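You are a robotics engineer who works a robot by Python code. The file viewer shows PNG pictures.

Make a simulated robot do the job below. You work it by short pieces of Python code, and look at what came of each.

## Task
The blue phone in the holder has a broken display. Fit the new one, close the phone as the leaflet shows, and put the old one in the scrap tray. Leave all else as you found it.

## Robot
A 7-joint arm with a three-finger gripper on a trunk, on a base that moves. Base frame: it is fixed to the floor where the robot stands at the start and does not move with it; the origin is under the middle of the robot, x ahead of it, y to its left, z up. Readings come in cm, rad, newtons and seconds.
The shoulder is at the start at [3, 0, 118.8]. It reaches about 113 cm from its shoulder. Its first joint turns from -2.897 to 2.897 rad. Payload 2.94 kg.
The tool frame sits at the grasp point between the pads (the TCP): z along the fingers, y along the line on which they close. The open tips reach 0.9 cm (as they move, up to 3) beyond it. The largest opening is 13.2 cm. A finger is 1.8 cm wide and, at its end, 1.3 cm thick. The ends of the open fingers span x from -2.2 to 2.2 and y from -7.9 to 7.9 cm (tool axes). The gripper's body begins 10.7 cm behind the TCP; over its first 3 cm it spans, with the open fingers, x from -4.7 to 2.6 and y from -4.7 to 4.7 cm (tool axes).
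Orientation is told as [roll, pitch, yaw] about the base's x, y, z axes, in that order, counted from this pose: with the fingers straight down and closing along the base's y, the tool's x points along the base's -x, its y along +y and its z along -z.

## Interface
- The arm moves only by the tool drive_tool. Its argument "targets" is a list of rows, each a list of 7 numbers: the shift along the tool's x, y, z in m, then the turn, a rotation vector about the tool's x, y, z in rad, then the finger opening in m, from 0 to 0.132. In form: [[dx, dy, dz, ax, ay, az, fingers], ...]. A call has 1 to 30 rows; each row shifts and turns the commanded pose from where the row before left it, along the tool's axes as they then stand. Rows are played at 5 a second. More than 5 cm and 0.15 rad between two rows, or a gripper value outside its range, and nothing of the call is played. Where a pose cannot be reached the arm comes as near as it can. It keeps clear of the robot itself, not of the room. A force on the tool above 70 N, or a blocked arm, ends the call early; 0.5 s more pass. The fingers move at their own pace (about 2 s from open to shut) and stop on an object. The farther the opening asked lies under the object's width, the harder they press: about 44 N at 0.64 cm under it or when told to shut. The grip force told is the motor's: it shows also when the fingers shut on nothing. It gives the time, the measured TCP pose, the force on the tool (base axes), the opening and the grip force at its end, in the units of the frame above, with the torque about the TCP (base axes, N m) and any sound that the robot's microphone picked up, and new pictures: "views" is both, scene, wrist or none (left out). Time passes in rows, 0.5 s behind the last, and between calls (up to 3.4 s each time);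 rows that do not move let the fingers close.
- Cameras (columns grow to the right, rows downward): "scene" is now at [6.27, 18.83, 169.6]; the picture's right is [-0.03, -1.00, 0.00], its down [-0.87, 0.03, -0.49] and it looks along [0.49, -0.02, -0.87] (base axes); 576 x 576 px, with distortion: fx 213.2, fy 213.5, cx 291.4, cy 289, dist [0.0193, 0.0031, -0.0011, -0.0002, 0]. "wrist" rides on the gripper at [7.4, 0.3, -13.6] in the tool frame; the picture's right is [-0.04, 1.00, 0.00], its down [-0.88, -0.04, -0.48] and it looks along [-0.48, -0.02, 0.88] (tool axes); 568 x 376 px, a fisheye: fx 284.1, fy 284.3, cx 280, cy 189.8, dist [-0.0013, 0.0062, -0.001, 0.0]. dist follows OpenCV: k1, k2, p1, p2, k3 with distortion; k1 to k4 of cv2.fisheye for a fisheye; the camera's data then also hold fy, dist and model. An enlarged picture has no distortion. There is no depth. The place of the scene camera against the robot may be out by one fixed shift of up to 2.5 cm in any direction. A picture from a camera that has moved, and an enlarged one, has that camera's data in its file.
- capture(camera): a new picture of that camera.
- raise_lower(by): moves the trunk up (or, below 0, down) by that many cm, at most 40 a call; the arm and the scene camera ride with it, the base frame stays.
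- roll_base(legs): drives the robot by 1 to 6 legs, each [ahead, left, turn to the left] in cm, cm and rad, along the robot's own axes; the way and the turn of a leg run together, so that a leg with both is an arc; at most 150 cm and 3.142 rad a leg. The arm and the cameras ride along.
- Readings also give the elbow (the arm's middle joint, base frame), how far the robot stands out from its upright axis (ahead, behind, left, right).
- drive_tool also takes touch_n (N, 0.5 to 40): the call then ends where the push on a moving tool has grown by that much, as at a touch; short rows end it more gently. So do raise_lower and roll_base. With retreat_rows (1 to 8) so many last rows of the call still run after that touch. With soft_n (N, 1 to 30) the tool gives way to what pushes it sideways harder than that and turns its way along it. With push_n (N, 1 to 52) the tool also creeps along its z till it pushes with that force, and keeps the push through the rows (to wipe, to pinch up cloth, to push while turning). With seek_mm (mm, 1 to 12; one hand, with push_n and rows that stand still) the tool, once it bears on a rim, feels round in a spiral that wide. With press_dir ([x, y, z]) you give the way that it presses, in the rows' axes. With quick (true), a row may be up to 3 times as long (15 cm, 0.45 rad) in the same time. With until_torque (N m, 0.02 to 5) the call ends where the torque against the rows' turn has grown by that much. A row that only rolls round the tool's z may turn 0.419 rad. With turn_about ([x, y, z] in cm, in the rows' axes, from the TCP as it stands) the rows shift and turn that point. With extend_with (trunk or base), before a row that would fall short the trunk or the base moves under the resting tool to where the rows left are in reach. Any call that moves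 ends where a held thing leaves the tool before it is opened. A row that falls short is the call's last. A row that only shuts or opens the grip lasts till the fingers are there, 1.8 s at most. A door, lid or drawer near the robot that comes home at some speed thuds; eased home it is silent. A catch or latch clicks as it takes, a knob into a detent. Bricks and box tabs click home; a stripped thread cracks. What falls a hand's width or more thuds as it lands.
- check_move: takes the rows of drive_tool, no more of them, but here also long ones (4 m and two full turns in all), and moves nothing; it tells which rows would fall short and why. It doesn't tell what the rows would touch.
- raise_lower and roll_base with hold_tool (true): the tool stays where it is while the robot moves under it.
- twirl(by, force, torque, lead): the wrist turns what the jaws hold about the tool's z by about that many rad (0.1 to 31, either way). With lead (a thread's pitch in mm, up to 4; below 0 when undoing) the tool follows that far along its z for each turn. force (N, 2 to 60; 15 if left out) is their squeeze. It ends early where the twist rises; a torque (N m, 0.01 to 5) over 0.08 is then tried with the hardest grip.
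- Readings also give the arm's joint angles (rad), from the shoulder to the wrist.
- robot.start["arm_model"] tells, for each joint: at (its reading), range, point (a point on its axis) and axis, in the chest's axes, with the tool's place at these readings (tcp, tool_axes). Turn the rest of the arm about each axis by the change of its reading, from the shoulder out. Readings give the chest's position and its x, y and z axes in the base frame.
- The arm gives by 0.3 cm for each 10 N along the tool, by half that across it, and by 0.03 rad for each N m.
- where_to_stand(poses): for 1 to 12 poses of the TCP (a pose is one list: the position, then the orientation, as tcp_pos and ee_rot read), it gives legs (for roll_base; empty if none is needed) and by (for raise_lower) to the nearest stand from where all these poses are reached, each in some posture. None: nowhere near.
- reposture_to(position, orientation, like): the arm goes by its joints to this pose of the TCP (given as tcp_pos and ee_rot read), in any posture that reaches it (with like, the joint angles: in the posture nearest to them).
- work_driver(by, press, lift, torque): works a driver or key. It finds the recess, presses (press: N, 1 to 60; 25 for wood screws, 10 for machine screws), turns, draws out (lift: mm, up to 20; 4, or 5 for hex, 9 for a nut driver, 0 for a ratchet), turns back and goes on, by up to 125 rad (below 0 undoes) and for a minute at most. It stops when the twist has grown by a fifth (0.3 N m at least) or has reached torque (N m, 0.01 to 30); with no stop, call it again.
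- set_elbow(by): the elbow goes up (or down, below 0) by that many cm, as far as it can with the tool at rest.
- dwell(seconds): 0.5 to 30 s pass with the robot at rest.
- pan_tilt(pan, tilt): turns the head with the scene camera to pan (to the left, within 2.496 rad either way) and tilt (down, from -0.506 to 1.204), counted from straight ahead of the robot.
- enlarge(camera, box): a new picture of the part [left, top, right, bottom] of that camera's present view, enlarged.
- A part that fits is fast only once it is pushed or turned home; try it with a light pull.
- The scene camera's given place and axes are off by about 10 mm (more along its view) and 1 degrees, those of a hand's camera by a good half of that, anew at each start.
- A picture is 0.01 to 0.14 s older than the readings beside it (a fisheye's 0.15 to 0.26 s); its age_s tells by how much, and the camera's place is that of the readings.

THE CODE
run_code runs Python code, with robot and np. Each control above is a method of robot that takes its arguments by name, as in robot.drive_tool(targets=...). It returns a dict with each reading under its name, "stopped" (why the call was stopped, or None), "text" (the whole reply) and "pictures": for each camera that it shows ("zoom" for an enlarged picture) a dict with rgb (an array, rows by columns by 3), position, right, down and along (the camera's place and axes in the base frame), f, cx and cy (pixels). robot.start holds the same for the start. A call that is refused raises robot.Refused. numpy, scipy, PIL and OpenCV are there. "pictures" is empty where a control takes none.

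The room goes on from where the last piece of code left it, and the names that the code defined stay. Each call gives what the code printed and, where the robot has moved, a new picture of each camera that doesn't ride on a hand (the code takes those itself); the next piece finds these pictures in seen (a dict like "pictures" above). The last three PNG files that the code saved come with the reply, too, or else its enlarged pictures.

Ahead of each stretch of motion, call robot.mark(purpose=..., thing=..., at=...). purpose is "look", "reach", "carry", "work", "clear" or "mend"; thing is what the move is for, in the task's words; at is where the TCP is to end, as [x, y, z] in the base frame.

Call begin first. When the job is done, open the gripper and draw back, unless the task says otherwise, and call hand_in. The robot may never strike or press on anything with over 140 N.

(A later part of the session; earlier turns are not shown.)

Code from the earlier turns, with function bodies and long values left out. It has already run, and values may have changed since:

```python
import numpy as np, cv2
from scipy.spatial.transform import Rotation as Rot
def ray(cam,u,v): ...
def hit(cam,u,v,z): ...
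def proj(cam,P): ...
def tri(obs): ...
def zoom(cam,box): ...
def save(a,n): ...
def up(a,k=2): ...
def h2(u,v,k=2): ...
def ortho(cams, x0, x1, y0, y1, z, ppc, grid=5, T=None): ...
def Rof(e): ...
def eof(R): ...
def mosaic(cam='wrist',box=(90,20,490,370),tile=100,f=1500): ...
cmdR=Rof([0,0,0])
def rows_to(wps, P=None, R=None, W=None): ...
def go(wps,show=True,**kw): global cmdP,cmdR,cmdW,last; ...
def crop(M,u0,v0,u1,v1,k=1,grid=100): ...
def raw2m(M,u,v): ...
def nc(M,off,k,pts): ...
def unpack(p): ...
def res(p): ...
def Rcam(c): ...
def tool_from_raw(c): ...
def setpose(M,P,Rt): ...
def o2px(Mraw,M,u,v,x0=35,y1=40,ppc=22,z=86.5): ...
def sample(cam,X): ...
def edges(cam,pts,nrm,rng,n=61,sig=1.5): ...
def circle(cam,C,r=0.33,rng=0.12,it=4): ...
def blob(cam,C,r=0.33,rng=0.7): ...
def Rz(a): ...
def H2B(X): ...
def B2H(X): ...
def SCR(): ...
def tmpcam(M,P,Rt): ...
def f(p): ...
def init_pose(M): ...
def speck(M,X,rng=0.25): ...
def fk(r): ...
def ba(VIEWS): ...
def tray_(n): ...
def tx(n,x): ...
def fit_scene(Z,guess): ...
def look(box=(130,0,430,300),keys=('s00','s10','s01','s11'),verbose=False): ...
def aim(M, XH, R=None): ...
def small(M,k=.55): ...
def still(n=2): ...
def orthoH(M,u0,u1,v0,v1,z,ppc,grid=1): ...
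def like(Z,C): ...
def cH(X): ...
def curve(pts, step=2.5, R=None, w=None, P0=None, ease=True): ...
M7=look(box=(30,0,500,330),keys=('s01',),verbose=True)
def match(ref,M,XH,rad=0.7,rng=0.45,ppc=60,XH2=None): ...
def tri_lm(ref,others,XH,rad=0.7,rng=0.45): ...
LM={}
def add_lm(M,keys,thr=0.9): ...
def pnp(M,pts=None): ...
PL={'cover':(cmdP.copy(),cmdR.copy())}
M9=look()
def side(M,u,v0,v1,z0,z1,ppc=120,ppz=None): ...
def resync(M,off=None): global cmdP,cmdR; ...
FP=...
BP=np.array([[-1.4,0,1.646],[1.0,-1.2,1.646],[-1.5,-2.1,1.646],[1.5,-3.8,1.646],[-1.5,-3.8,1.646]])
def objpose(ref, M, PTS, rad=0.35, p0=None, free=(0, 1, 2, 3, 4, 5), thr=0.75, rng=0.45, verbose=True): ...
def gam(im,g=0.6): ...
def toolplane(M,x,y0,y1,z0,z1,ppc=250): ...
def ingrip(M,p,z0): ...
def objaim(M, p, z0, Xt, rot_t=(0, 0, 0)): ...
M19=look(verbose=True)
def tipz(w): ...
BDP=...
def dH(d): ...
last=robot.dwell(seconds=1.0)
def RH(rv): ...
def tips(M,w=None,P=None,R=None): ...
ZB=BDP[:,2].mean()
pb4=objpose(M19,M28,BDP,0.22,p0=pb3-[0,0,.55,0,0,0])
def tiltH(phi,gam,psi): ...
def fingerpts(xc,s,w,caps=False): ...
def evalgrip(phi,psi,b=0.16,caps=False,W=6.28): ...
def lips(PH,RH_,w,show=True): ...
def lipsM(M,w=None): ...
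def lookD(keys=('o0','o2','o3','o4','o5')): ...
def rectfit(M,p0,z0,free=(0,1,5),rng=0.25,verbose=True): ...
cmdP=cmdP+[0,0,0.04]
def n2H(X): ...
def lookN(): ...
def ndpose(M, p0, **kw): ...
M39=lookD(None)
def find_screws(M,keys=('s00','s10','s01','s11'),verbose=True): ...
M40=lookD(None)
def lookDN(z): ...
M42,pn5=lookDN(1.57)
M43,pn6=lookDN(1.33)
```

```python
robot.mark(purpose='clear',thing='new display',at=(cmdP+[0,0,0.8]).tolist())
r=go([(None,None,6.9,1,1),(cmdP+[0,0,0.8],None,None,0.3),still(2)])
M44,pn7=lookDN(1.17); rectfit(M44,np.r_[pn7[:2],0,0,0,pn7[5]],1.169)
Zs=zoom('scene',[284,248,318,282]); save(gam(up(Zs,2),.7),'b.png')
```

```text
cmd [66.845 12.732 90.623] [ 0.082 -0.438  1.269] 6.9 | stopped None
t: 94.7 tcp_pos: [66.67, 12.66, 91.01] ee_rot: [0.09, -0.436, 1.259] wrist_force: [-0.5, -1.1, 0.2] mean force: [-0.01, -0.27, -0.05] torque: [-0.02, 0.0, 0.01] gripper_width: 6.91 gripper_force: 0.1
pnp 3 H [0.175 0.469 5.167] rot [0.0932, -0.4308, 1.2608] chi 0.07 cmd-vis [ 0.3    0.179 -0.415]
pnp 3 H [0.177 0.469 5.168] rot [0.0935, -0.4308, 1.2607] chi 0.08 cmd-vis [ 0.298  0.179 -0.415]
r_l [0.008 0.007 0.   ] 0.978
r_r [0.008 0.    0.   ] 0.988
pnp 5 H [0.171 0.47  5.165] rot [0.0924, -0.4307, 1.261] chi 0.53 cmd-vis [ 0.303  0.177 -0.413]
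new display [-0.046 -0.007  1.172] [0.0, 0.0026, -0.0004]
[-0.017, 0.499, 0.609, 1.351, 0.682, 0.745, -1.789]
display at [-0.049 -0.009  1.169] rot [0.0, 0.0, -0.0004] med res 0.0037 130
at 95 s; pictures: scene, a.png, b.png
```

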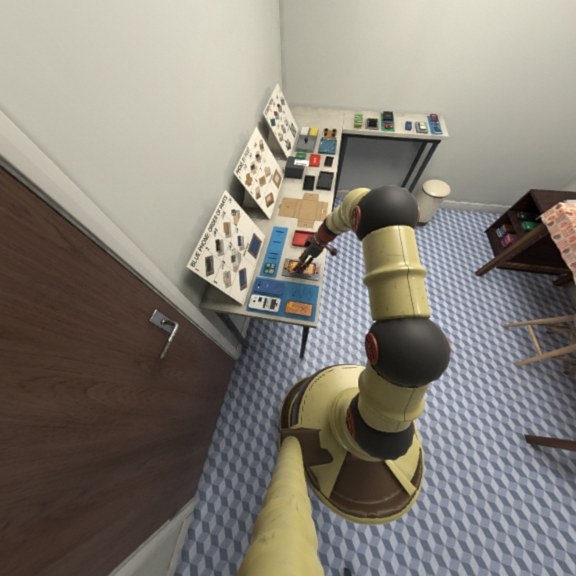

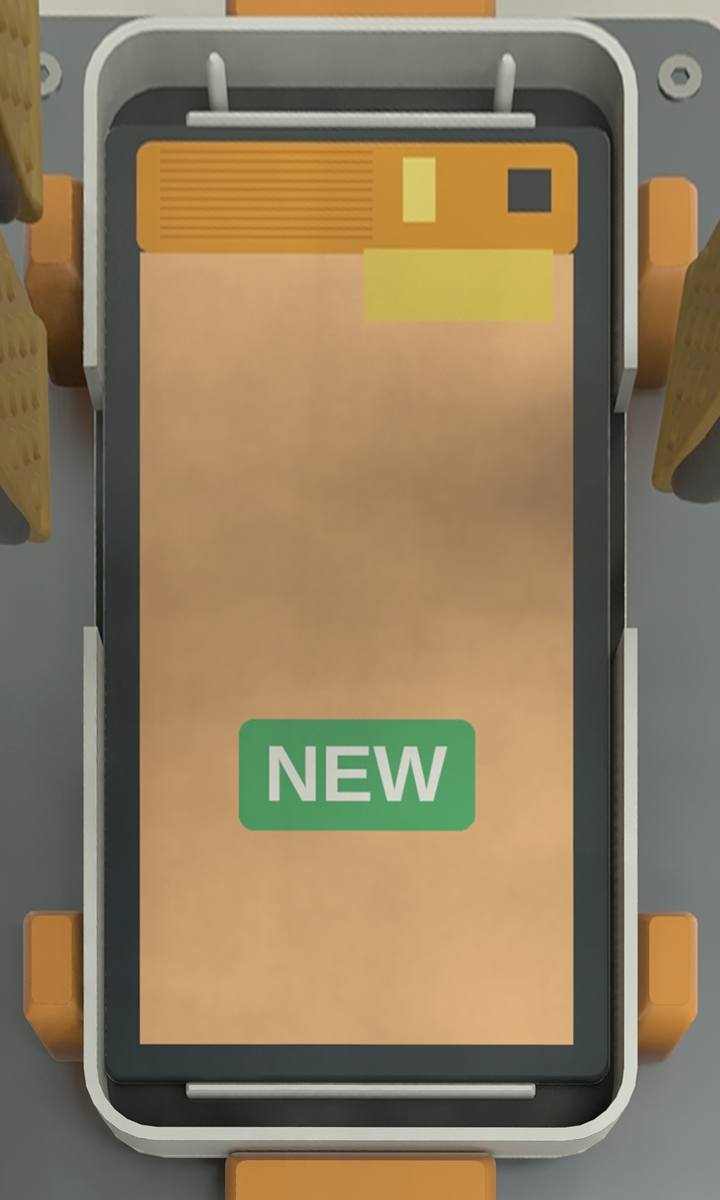

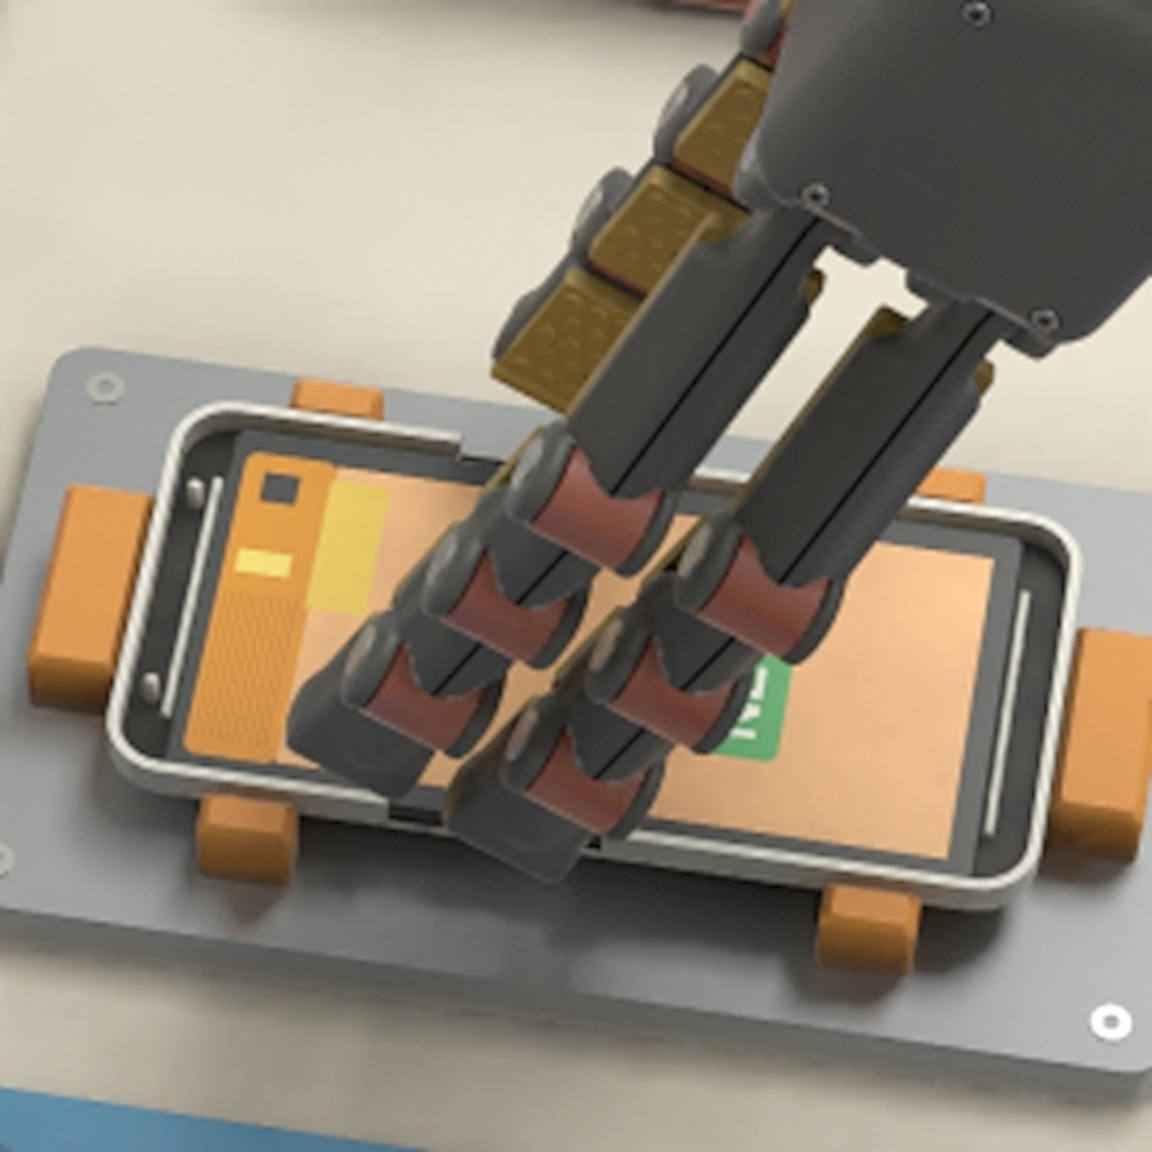

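```python
pB,RB=PL['board'][:2]
robot.mark(purpose='reach',thing='main board, by its SIM holder',at=pB.tolist())
w_=curve([cmdP+[0,0,3],pB+[0,0,5.5],pB+[0,0,0.65]],2.5,RB,2.85); w_[0]=(w_[0][0],w_[0][1],6.9,5)
r=go(w_+[still(2)])
def lookB():
    M=look(box=(130,0,430,300),keys=('s01','s11')); p=objpose(M19,M,BDP,0.22,p0=pb4); t=ingrip(M,p,ZB); save(gam(crop(M,700,1000,1600,1650,1.3,50),.7),'a.png'); return M,p
M45,pb5=lookB(); print('wanted',[1.618,1.43,3.177],[0.0056,-0.0375,0.0038])
```

```text
cmd [68.255 25.522 89.251] [ 0.037 -0.001  1.361] 2.85 | stopped None
t: 97.1 tcp_pos: [68.1, 25.46, 89.64] ee_rot: [0.04, -0.004, 1.356] wrist_force: [-1.0, 0.9, 0.1] mean force: [-0.02, 0.26, -0.09] torque: [0.0, 0.01, -0.01] gripper_width: 2.83 gripper_force: 0.0
pnp 2 H [-0.999 13.34   3.897] rot [0.0409, 0.0003, 1.359] chi 0.01 cmd-vis [ 0.241  0.127 -0.517]
pnp 2 H [-0.999 13.34   3.897] rot [0.0409, 0.0003, 1.359] chi 0.01 cmd-vis [ 0.241  0.127 -0.517]
obj shift [-2.544 11.8   -1.206] rot [0.0045, 0.0011, -0.0022] n 8 rms 0.03
in grip [1.549 1.381 3.805] [0.0047, -0.0398, 0.0048]
wanted [1.618, 1.43, 3.177] [0.0056, -0.0375, 0.0038]
at 97 s; pictures: scene, a.png
```

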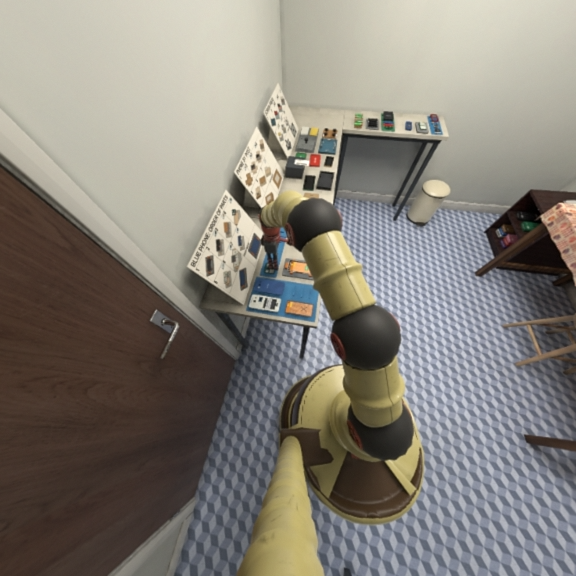

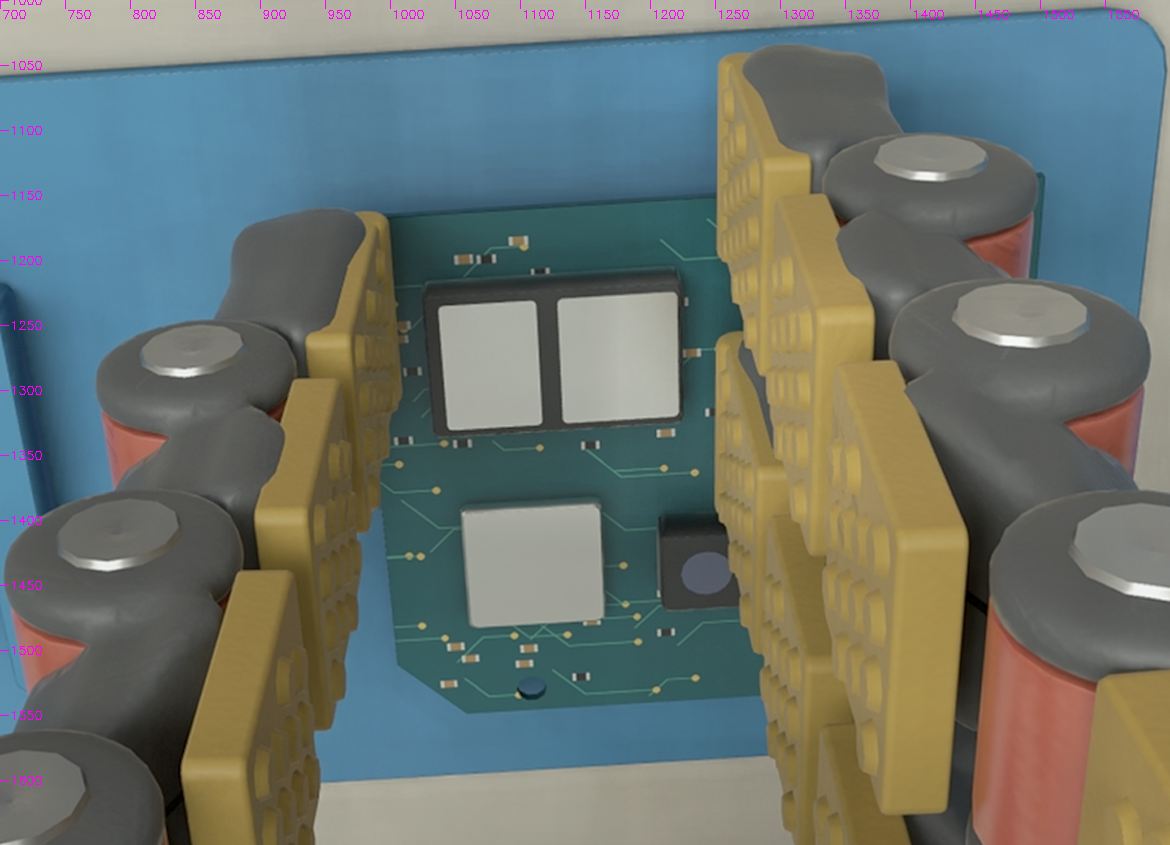

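```python
r=go([(cmdP+cmdR@np.array([0.0,-0.04,0.64]),None,None,0.16),still(3)],touch_n=5)
M46,pb6=lookB()
```

```text
cmd [68.271 25.519 88.61 ] [ 0.037 -0.001  1.361] 2.85 | stopped None
t: 98.8 tcp_pos: [68.12, 25.39, 88.98] ee_rot: [0.04, -0.004, 1.356] wrist_force: [-0.3, -0.7, 0.5] mean force: [0.13, -0.32, 1.3] torque: [0.04, 0.04, 0.01] gripper_width: 2.83 gripper_force: 0.1
pnp 2 H [-0.968 13.312  3.221] rot [0.0415, 0.0, 1.3585] chi 0.01 cmd-vis [ 0.233  0.158 -0.482]
pnp 2 H [-0.968 13.312  3.222] rot [0.0415, 0.0, 1.3585] chi 0.01 cmd-vis [ 0.233  0.158 -0.482]
obj shift [-2.542 11.8   -1.219] rot [0.0028, 0.001, -0.0019] n 8 rms 0.03
in grip [1.523 1.434 3.144] [0.0027, -0.0405, 0.0056]
at 99 s; pictures: scene, a.png
```

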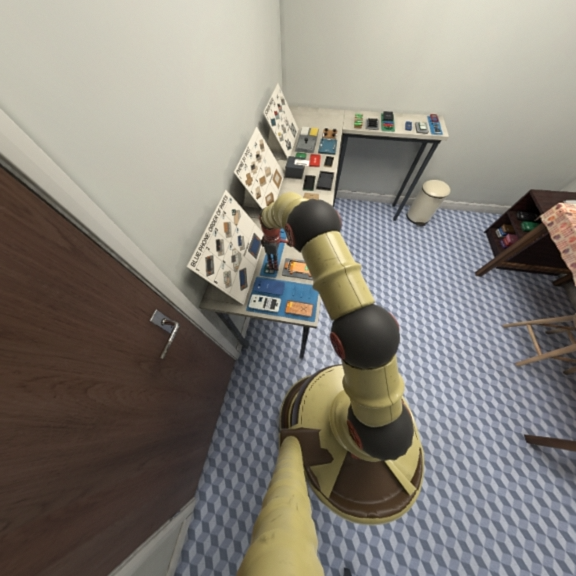

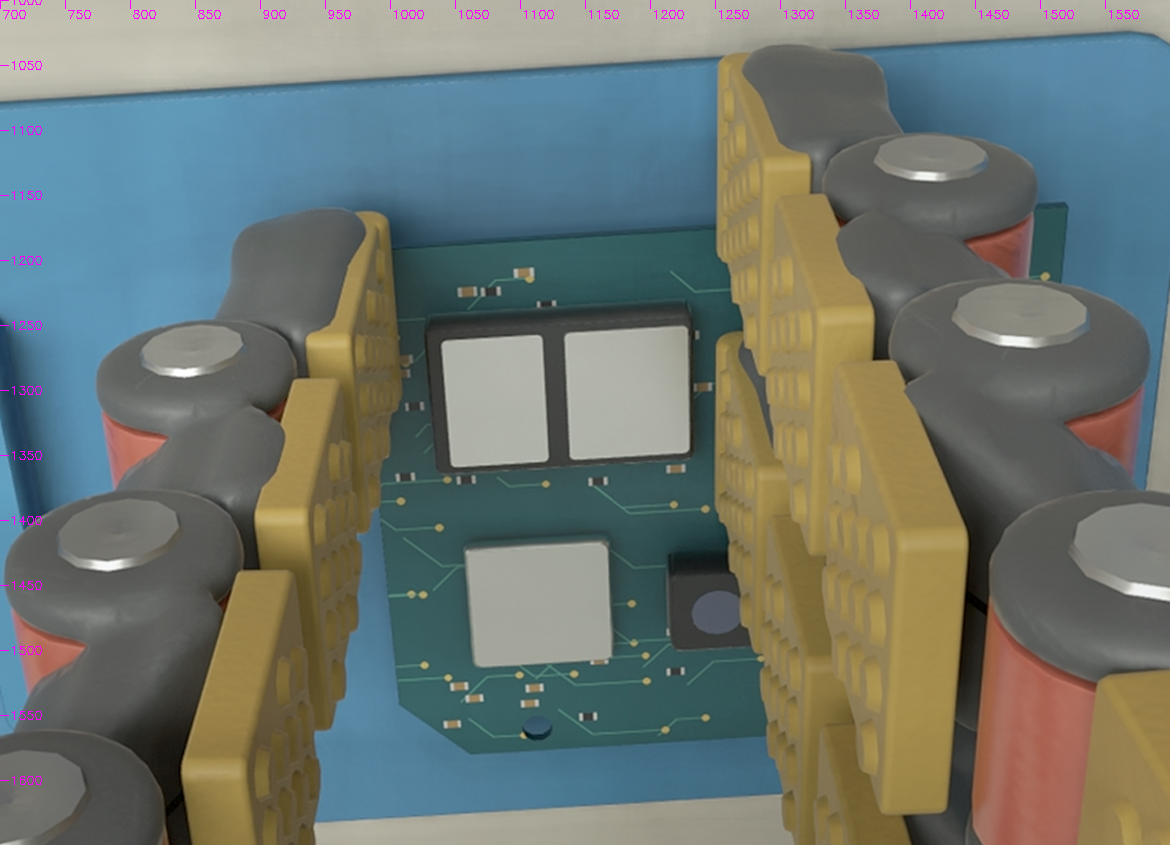

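```python
r=go([(None,None,2.25,1,1),still(3)])
M47,pb7=lookB()
```

```text
cmd [68.271 25.519 88.61 ] [ 0.037 -0.001  1.361] 2.25 | stopped None
t: 100.7 tcp_pos: [68.11, 25.39, 89.0] ee_rot: [0.038, -0.003, 1.358] wrist_force: [-0.6, -0.3, 0.6] mean force: [-0.29, -0.07, 1.08] torque: [0.03, 0.04, 0.01] gripper_width: 2.4 gripper_force: 5.1
pnp 2 H [-0.981 13.308  3.26 ] rot [0.0395, 0.0003, 1.3596] chi 0.0 cmd-vis [ 0.246  0.16  -0.52 ]
pnp 2 H [-0.981 13.308  3.26 ] rot [0.0395, 0.0003, 1.3596] chi 0.0 cmd-vis [ 0.246  0.16  -0.52 ]
obj shift [-2.555 11.821 -1.191] rot [0.0057, -0.0095, -0.0109] n 8 rms 0.03
in grip [1.496 1.441 3.152] [0.0062, -0.049, -0.0044]
at 101 s; pictures: scene, a.png
```

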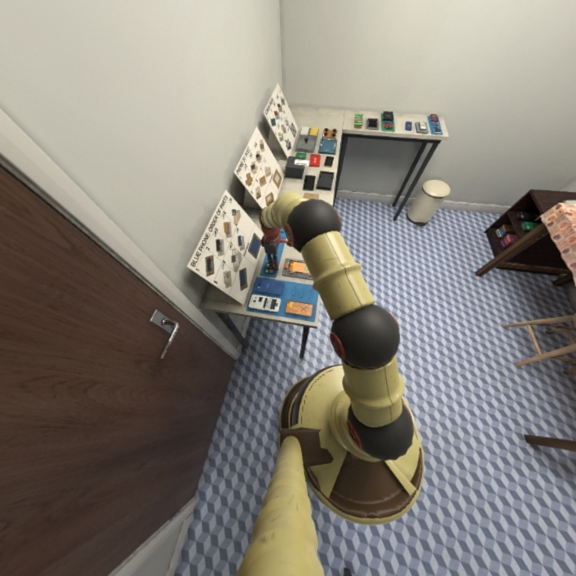

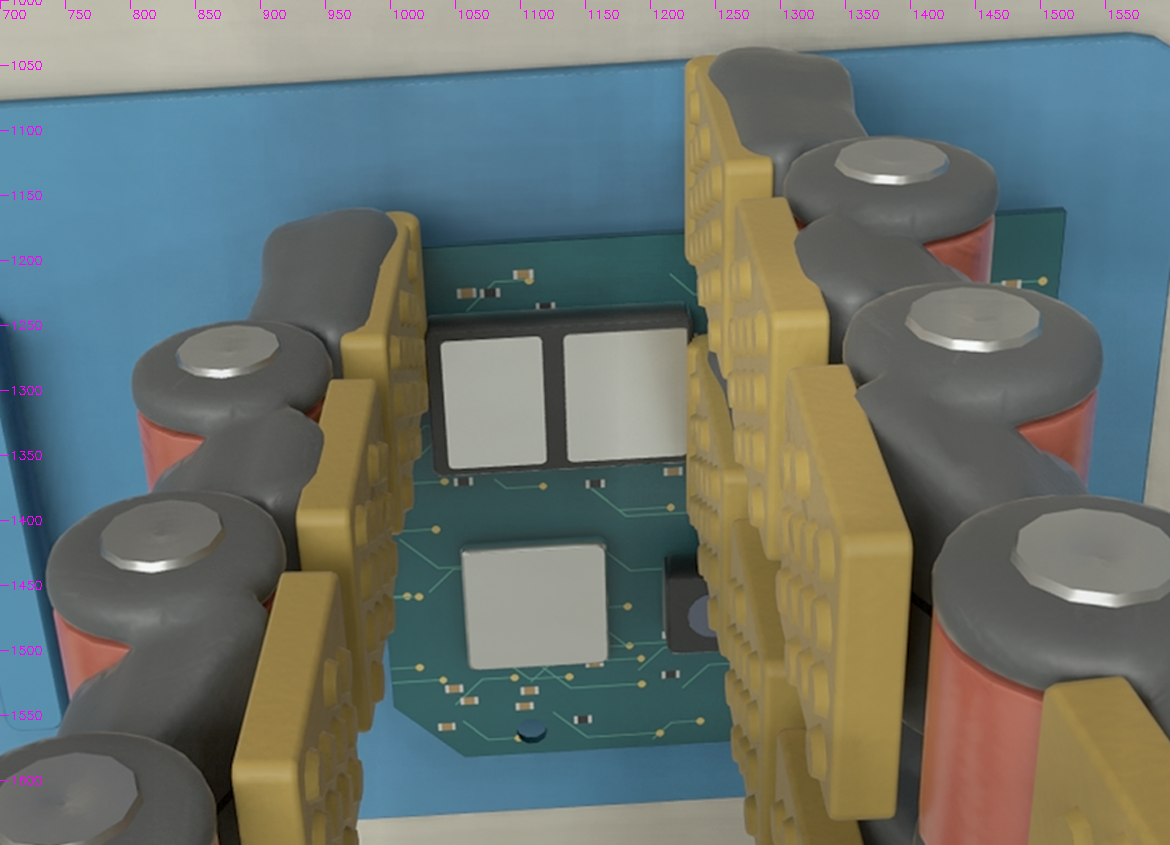

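```python
BT=np.array([-0.04,-0.005,ZB])
p,R=objaim(M47,pb7,ZB,BT+[0,0,0.65]); p=p+[0,-0.15,0.05]
robot.mark(purpose='carry',thing='main board onto its pins in the shell',at=(p-[0,0,.65]).tolist())
r=go([(cmdP+[0,0,0.6],None,None,0.2),still(1)])
M48=look(box=(200,100,380,290),keys=()); pb8=objpose(M19,M48,BDP,0.22,p0=pb7+np.r_[B2H(M48['P'])-B2H(M47['P']),0,0,0]); t,_=ingrip(M48,pb8,ZB)
assert np.linalg.norm(t-[1.496,1.441,3.152])<0.04
r=go(curve([cmdP+[0,0,3.6],p+[0,0,2.2],p],1.7,R)+[still(3)])
def lookBS(z):
    M=look(keys=('s00','s10')); add_lm(M,['w_r','w_l','r_l2','r_r2']); pnp(M); p=objpose(M19,M,BDP,0.22,p0=[0,0,z,0,0,0]); ingrip(M,p,ZB)
    Rr=Rot.from_rotvec(p[3:]); print('hole errors',[(Rr.apply([u,6.37,-.1])-[u,6.37,-.1]+p[:3]-[*BT[:2],0]) for u in(-1.76,1.84)],'front',Rr.apply([0,1,-.1])-[0,1,-.1]+p[:3]-[*BT[:2],0]); print(last['joint angles'])
    save(gam(crop(M,700,1000,1600,1700,1.3,50),.7),'a.png'); return M,p
LM['r_l2']=(LM['r_l'][0],M19,0.18); LM['r_r2']=(LM['r_r'][0],M19,0.18)
M49,pb9=lookBS(0.65)
```

```text
cmd [68.271 25.519 89.21 ] [ 0.037 -0.001  1.361] 2.25 | stopped None
t: 101.6 tcp_pos: [68.17, 25.52, 89.54] ee_rot: [0.038, -0.003, 1.358] wrist_force: [0.1, 0.1, -0.2] torque: [-0.02, 0.03, 0.0] gripper_width: 2.4 gripper_force: 4.9
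obj shift [-2.491 12.02  -0.843] rot [0.0096, -0.01, -0.0123] n 8 rms 0.06
in grip [1.493 1.446 3.156] [0.0073, -0.0496, -0.0048]
cmd [68.347 13.31  90.478] [0.046 0.005 1.372] 2.25 | stopped None
t: 104.5 tcp_pos: [68.04, 13.28, 90.9] ee_rot: [0.046, 0.001, 1.367] wrist_force: [-0.1, 0.8, -0.1] mean force: [0.37, -0.24, -0.16] torque: [0.01, 0.02, 0.01] gripper_width: 2.4 gripper_force: 5.6
pnp 2 H [1.454 1.459 5.08 ] rot [0.0476, 0.004, 1.3682] chi 0.0 cmd-vis [ 0.349  0.047 -0.473]
pnp 2 H [1.454 1.459 5.08 ] rot [0.0476, 0.004, 1.3682] chi 0.0 cmd-vis [ 0.349  0.047 -0.473]
w_r [0.012 0.001 0.   ] 0.953
w_l [0.003 0.004 0.   ] 0.959
r_l2 [ 0.001 -0.001  0.   ] 0.995
r_r2 [ 0.001 -0.003  0.   ] 0.983
pnp 6 H [1.443 1.466 5.072] rot [0.0461, 0.0053, 1.3685] chi 0.22 cmd-vis [ 0.359  0.038 -0.465]
obj shift [-0.14  -0.051  0.641] rot [0.0005, -0.0028, -0.0025] n 8 rms 0.03
in grip [1.497 1.443 3.15 ] [0.0059, -0.049, -0.0049]
hole errors [array([-0.084, -0.042,  0.639]), array([-0.084, -0.05 ,  0.649])] front [-0.098 -0.046  0.641]
[-0.192, 0.613, 0.471, 1.267, 0.024, 0.827, -1.19]
at 105 s; pictures: scene, a.png
```

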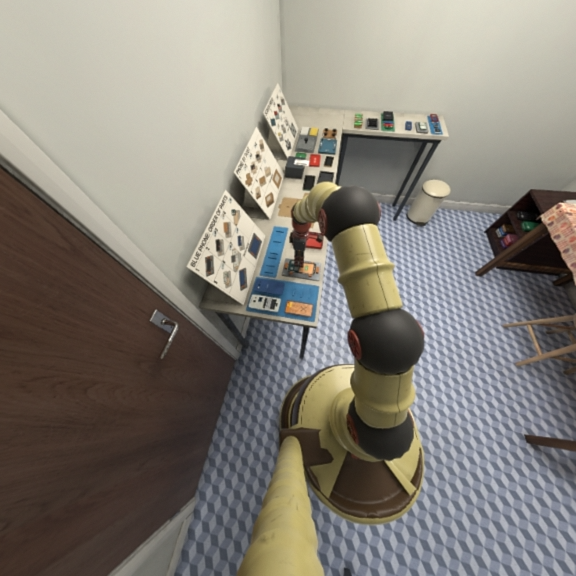

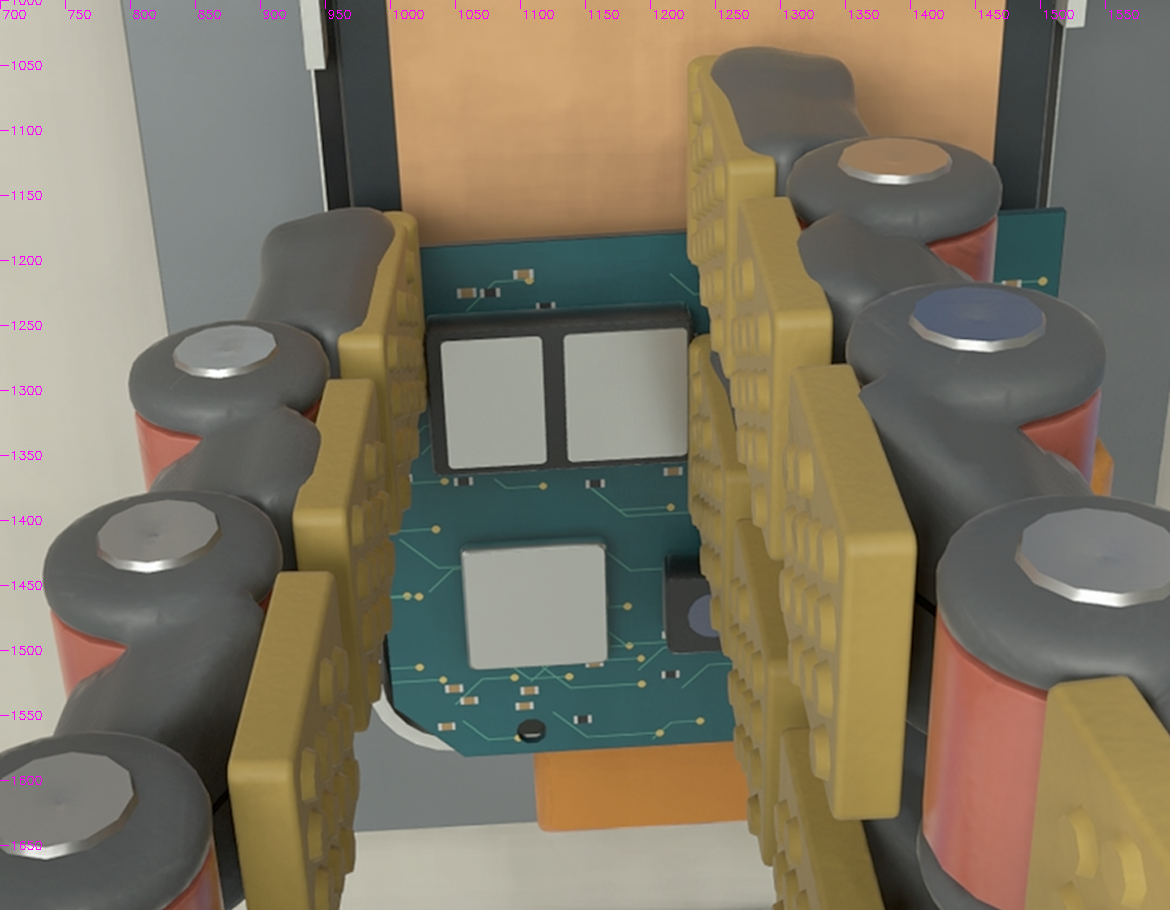

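```python
r=go([(cmdP+dH([0.05,0.015,-0.24]),None,None,0.09),still(3)],touch_n=4)
M50,pb10=lookBS(0.4)
```

```text
cmd [68.399 13.315 90.238] [0.046 0.005 1.372] 2.25 | stopped None
t: 105.9 tcp_pos: [68.13, 13.26, 90.65] ee_rot: [0.046, 0.001, 1.367] wrist_force: [0.6, 0.3, -1.2] mean force: [-0.15, -0.09, -0.54] torque: [-0.01, 0.02, -0.02] gripper_width: 2.4 gripper_force: 5.4
pnp 2 H [1.56  1.474 4.776] rot [0.0485, 0.0036, 1.3683] chi 0.01 cmd-vis [ 0.294  0.059 -0.409]
pnp 2 H [1.56  1.474 4.776] rot [0.0485, 0.0036, 1.3683] chi 0.01 cmd-vis [ 0.294  0.059 -0.409]
w_r [ 0.015 -0.001  0.   ] 0.955
w_l [0.005 0.005 0.   ] 0.942
r_l2 [ 0.002 -0.001  0.   ] 0.995
r_r2 [ 0.004 -0.003  0.   ] 0.98
pnp 6 H [1.544 1.481 4.77 ] rot [0.0462, 0.005, 1.3687] chi 0.23 cmd-vis [ 0.309  0.048 -0.403]
obj shift [-0.039 -0.037  0.342] rot [0.0005, -0.0028, -0.0022] n 8 rms 0.03
in grip [1.498 1.443 3.147] [0.0056, -0.049, -0.0049]
hole errors [array([ 0.016, -0.028,  0.341]), array([ 0.016, -0.036,  0.351])] front [ 0.004 -0.032  0.343]
[-0.192, 0.62, 0.471, 1.264, 0.026, 0.826, -1.192]
at 106 s; pictures: scene, a.png
```

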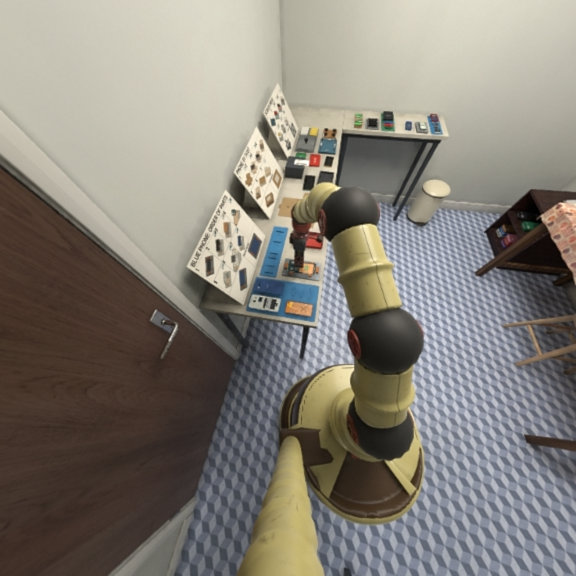

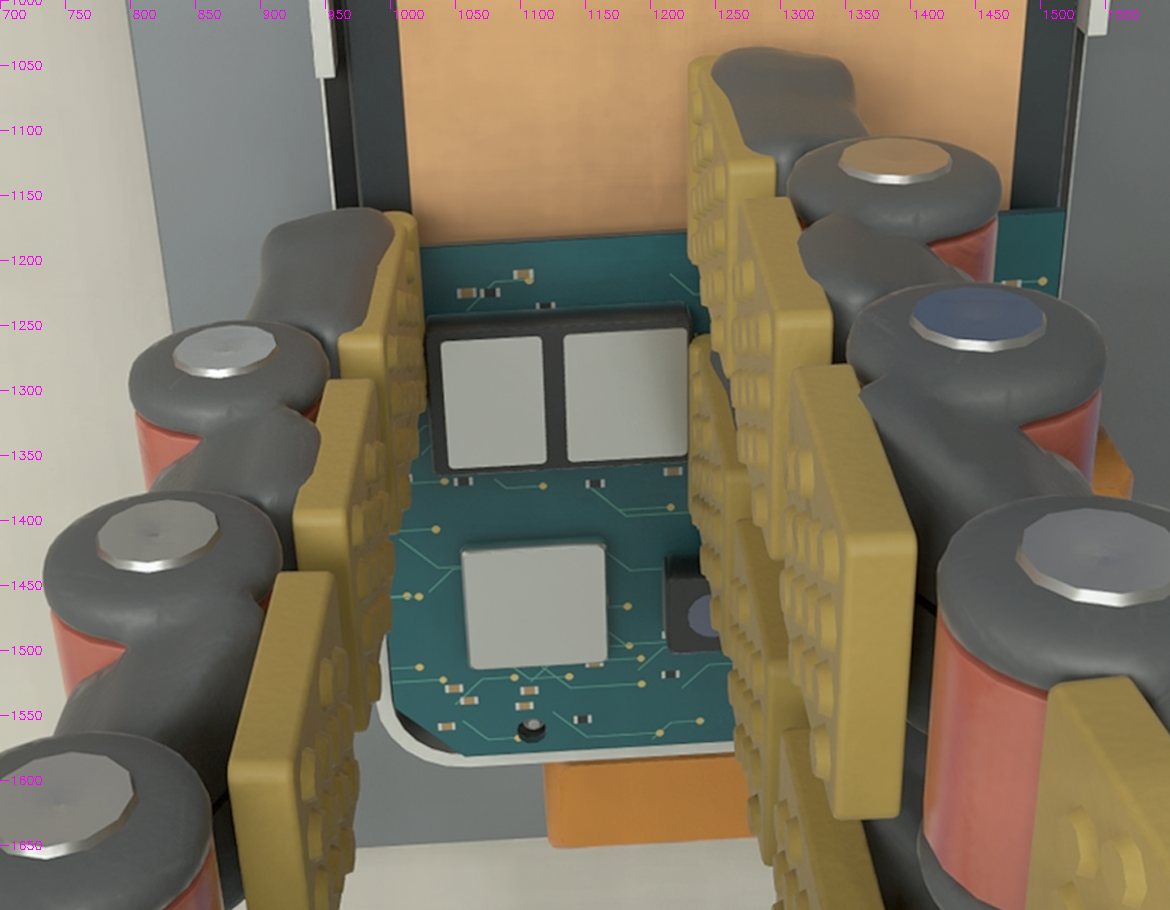

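```python
r=go([(cmdP+dH([-0.005,0.0,-0.2]),None,None,0.06),still(3)],touch_n=3)
M51,pb11=lookBS(0.17)
```

```text
cmd [68.395 13.316 90.038] [0.046 0.005 1.372] 2.25 | stopped None
t: 107.5 tcp_pos: [68.29, 13.3, 90.35] ee_rot: [0.046, 0.001, 1.367] wrist_force: [-0.2, 0.3, 1.0] mean force: [-0.14, 0.17, 0.25] torque: [0.02, -0.01, 0.0] gripper_width: 2.4 gripper_force: 5.5
pnp 2 H [1.562 1.472 4.584] rot [0.0472, 0.004, 1.3685] chi 0.0 cmd-vis [ 0.288  0.062 -0.417]
pnp 2 H [1.562 1.473 4.585] rot [0.0472, 0.004, 1.3685] chi 0.0 cmd-vis [ 0.287  0.062 -0.418]
w_r [0.012 0.002 0.   ] 0.947
w_l [0.003 0.003 0.   ] 0.95
r_l2 [-0.    -0.001  0.   ] 0.995
r_r2 [ 0.002 -0.002  0.   ] 0.985
pnp 6 H [1.553 1.478 4.578] rot [0.046, 0.0052, 1.3687] chi 0.23 cmd-vis [ 0.295  0.054 -0.411]
obj shift [-0.029 -0.037  0.144] rot [0.0008, -0.0032, -0.0024] n 8 rms 0.03
in grip [1.496 1.443 3.153] [0.0061, -0.0492, -0.005]
hole errors [array([ 0.027, -0.028,  0.143]), array([ 0.027, -0.037,  0.155])] front [ 0.014 -0.032  0.144]
[-0.192, 0.621, 0.471, 1.262, 0.026, 0.822, -1.192]
at 108 s; pictures: scene, a.png
```

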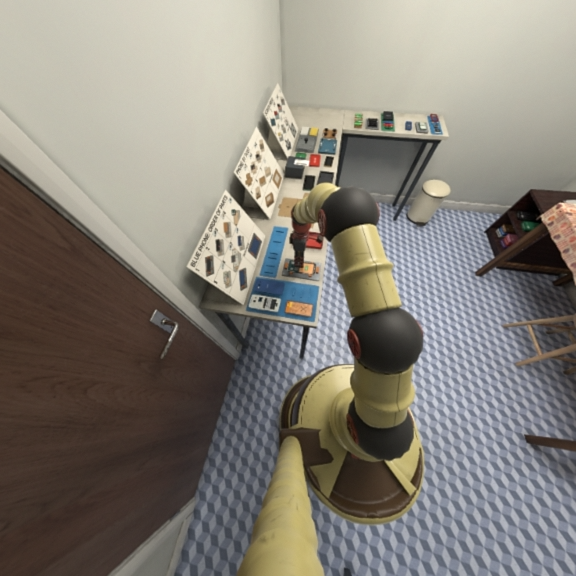

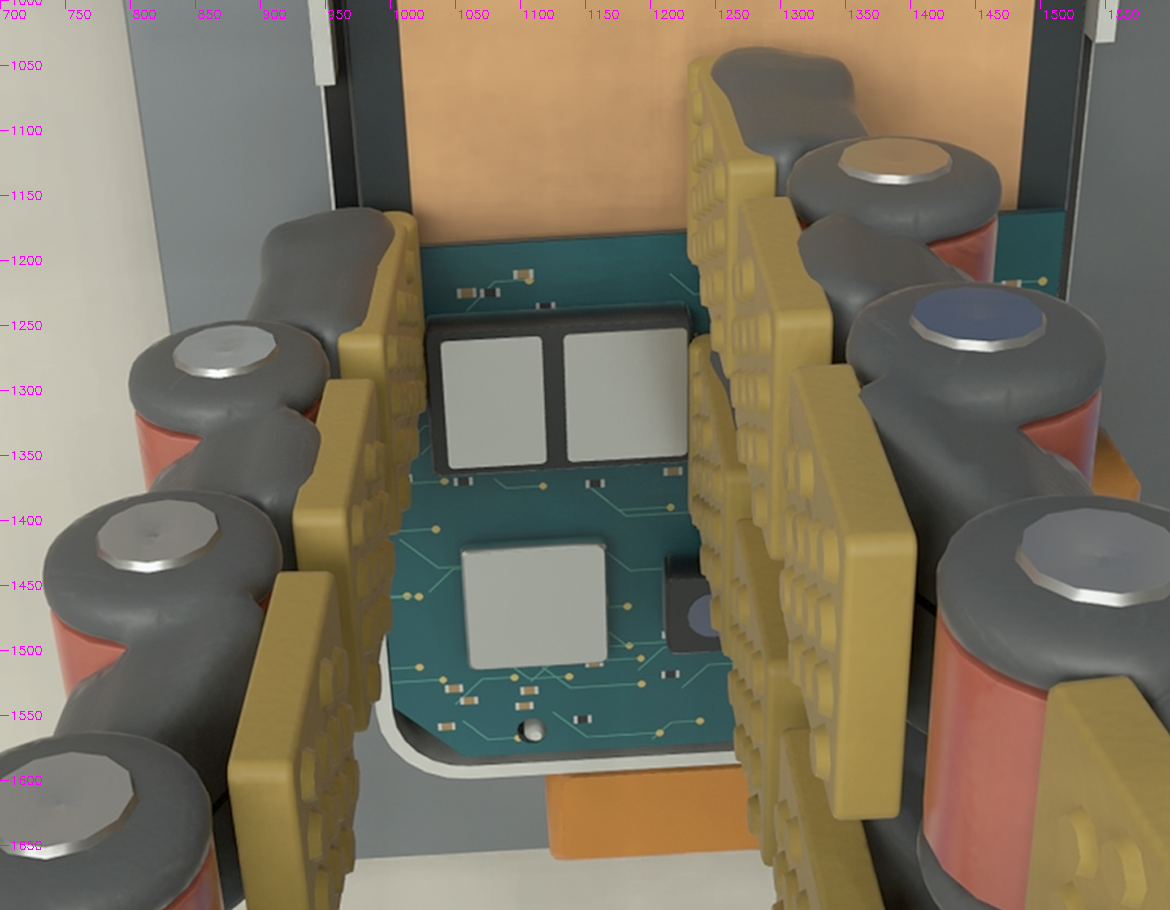

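```python
r=go([(cmdP+dH([-0.005,0.0,-0.21]),None,None,0.07),still(4)],touch_n=6)
M52,pb12=lookBS(0.0)
```

```text
cmd [68.39  13.317 89.828] [0.046 0.005 1.372] 2.25 | stopped None
t: 109.3 tcp_pos: [68.26, 13.28, 90.18] ee_rot: [0.055, 0.0, 1.368] wrist_force: [0.0, -0.4, 0.7] mean force: [-0.12, -0.01, 0.74] torque: [0.0, -0.01, -0.02] gripper_width: 2.4 gripper_force: 5.1
pnp 2 H [1.596 1.472 4.438] rot [0.0558, 0.0038, 1.3684] chi 0.0 cmd-vis [ 0.25   0.07  -0.481]
pnp 2 H [1.596 1.472 4.438] rot [0.0558, 0.0038, 1.3684] chi 0.0 cmd-vis [ 0.25   0.07  -0.481]
w_r [0.015 0.002 0.   ] 0.938
w_l [0.001 0.005 0.   ] 0.94
r_l2 [ 0.001 -0.002  0.   ] 0.993
r_r2 [ 0.004 -0.004  0.   ] 0.975
pnp 6 H [1.583 1.482 4.423] rot [0.0539, 0.006, 1.3687] chi 0.24 cmd-vis [ 0.261  0.057 -0.466]
obj shift [-0.024 -0.037 -0.001] rot [0.0018, 0.0004, -0.0031] n 8 rms 0.03
in grip [1.497 1.443 3.157] [0.0079, -0.0534, -0.0056]
hole errors [array([ 0.036, -0.026,  0.011]), array([ 0.036, -0.038,  0.009])] front [ 0.019 -0.032  0.001]
[-0.192, 0.632, 0.468, 1.253, 0.028, 0.833, -1.194]
at 109 s; pictures: scene, a.png
```

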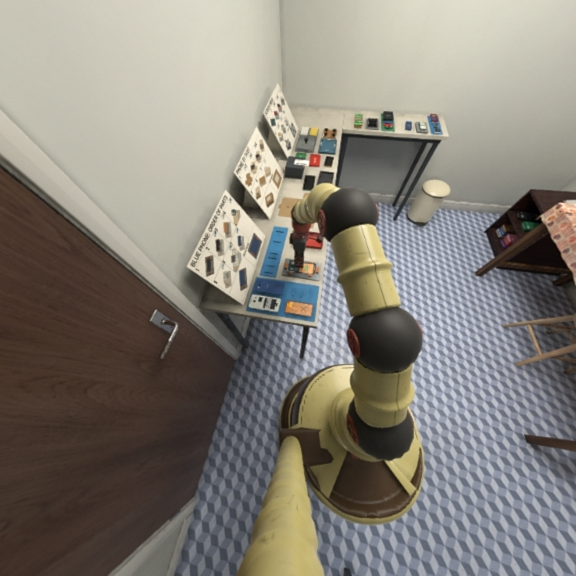

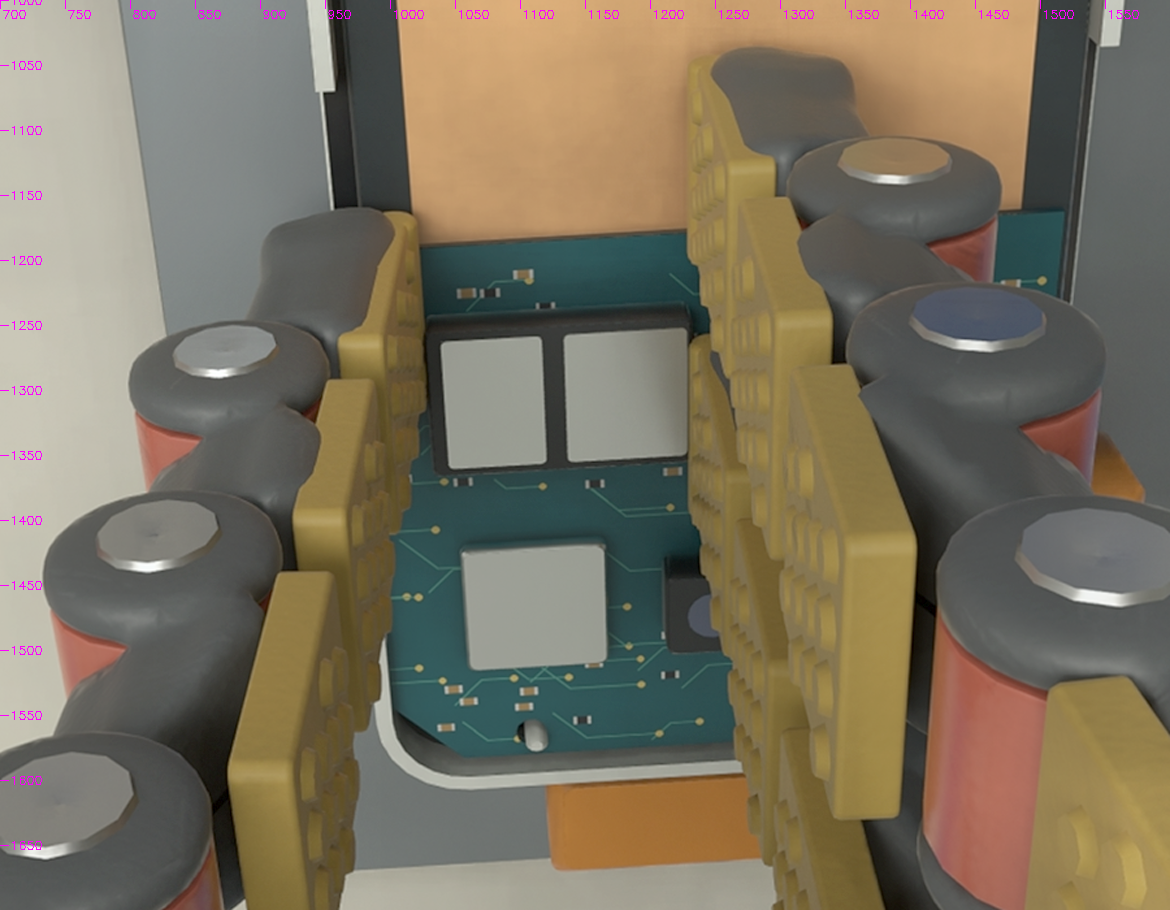

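```python
print('first height of SIM top and lens:'); tri_lm(M9,[M7],[1.43,2.95,1.65],0.2); tri_lm(M9,[M7],[0,4.73,1.7],0.3)
robot.mark(purpose='clear',thing='main board',at=(cmdP+[0,0,0.9]).tolist())
r=go([(cmdP+[0,0,0.03],None,2.85,1,1),still(1),(cmdP+[0,0,0.9],None,None,0.45)])
pF=PL['frame'][0]+dH([0.08,2.858+0.2,0.12]); RF=Rof([-0.001,0.0,1.364])
robot.mark(purpose='reach',thing='mid frame with battery',at=pF.tolist())
r=go(curve([cmdP+[0,0,3.5],pF+[0,0,5.5],pF+[0,0,0.7]],3.5,RF,7.0)+[still(2)])
pf4=np.r_[-21.35,13.48,0.5-1.735,0,0,0]
def lookF(p0):
    M=look(box=(0,0,430,300),keys=('s01','s11')); p=objpose(M9,M,FP,p0=p0); t,Rr=ingrip(M,p,1.735); return M,p,t,Rr
M53,pf4,t,Rr=lookF(pf4); objpose(M9,M53,BP,p0=pf4)
save(orthoH(M53,-28,8,-2,22,0.5,40),'a.png'); Zs=zoom('scene',[240,245,325,325]); save(up(Zs),'b.png')
```

```text
first height of SIM top and lens:
[1.431 2.952 1.648] [0.001 0.001] [0.965]
[0.001 4.717 1.72 ] [0.001 0.001] [0.778]
cmd [68.39  13.317 90.728] [0.046 0.005 1.372] 2.85 | stopped None
t: 110.9 tcp_pos: [68.19, 13.27, 91.06] ee_rot: [0.055, 0.0, 1.368] wrist_force: [0.4, -1.0, 1.1] torque: [-0.02, 0.01, -0.01] gripper_width: 2.85 gripper_force: 0.0
cmd [48.347 29.854 89.238] [-0.001 -0.     1.364] 7.0 | stopped None
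t: 113.7 tcp_pos: [48.09, 29.74, 89.71] ee_rot: [0.011, -0.001, 1.363] wrist_force: [0.5, -0.6, -0.2] mean force: [0.14, -0.05, -0.18] torque: [-0.02, -0.01, 0.02] gripper_width: 6.92 gripper_force: 0.1
pnp 2 H [-21.353  13.555   3.899] rot [0.0106, 0.0033, 1.3661] chi 0.02 cmd-vis [ 0.218  0.109 -0.531]
pnp 2 H [-21.353  13.554   3.9  ] rot [0.0106, 0.0033, 1.3661] chi 0.02 cmd-vis [ 0.218  0.109 -0.532]
obj shift [-21.41   13.425  -1.156] rot [0.0058, 0.004, -0.0019] n 9 rms 0.17
in grip [0.118 0.022 3.322] [0.0091, -0.0066, -0.002]
obj shift [-21.451  13.391  -1.158] rot [0.0082, -0.0001, -0.0043] n 5 rms 0.04
at 114 s; pictures: scene, a.png, b.png
```

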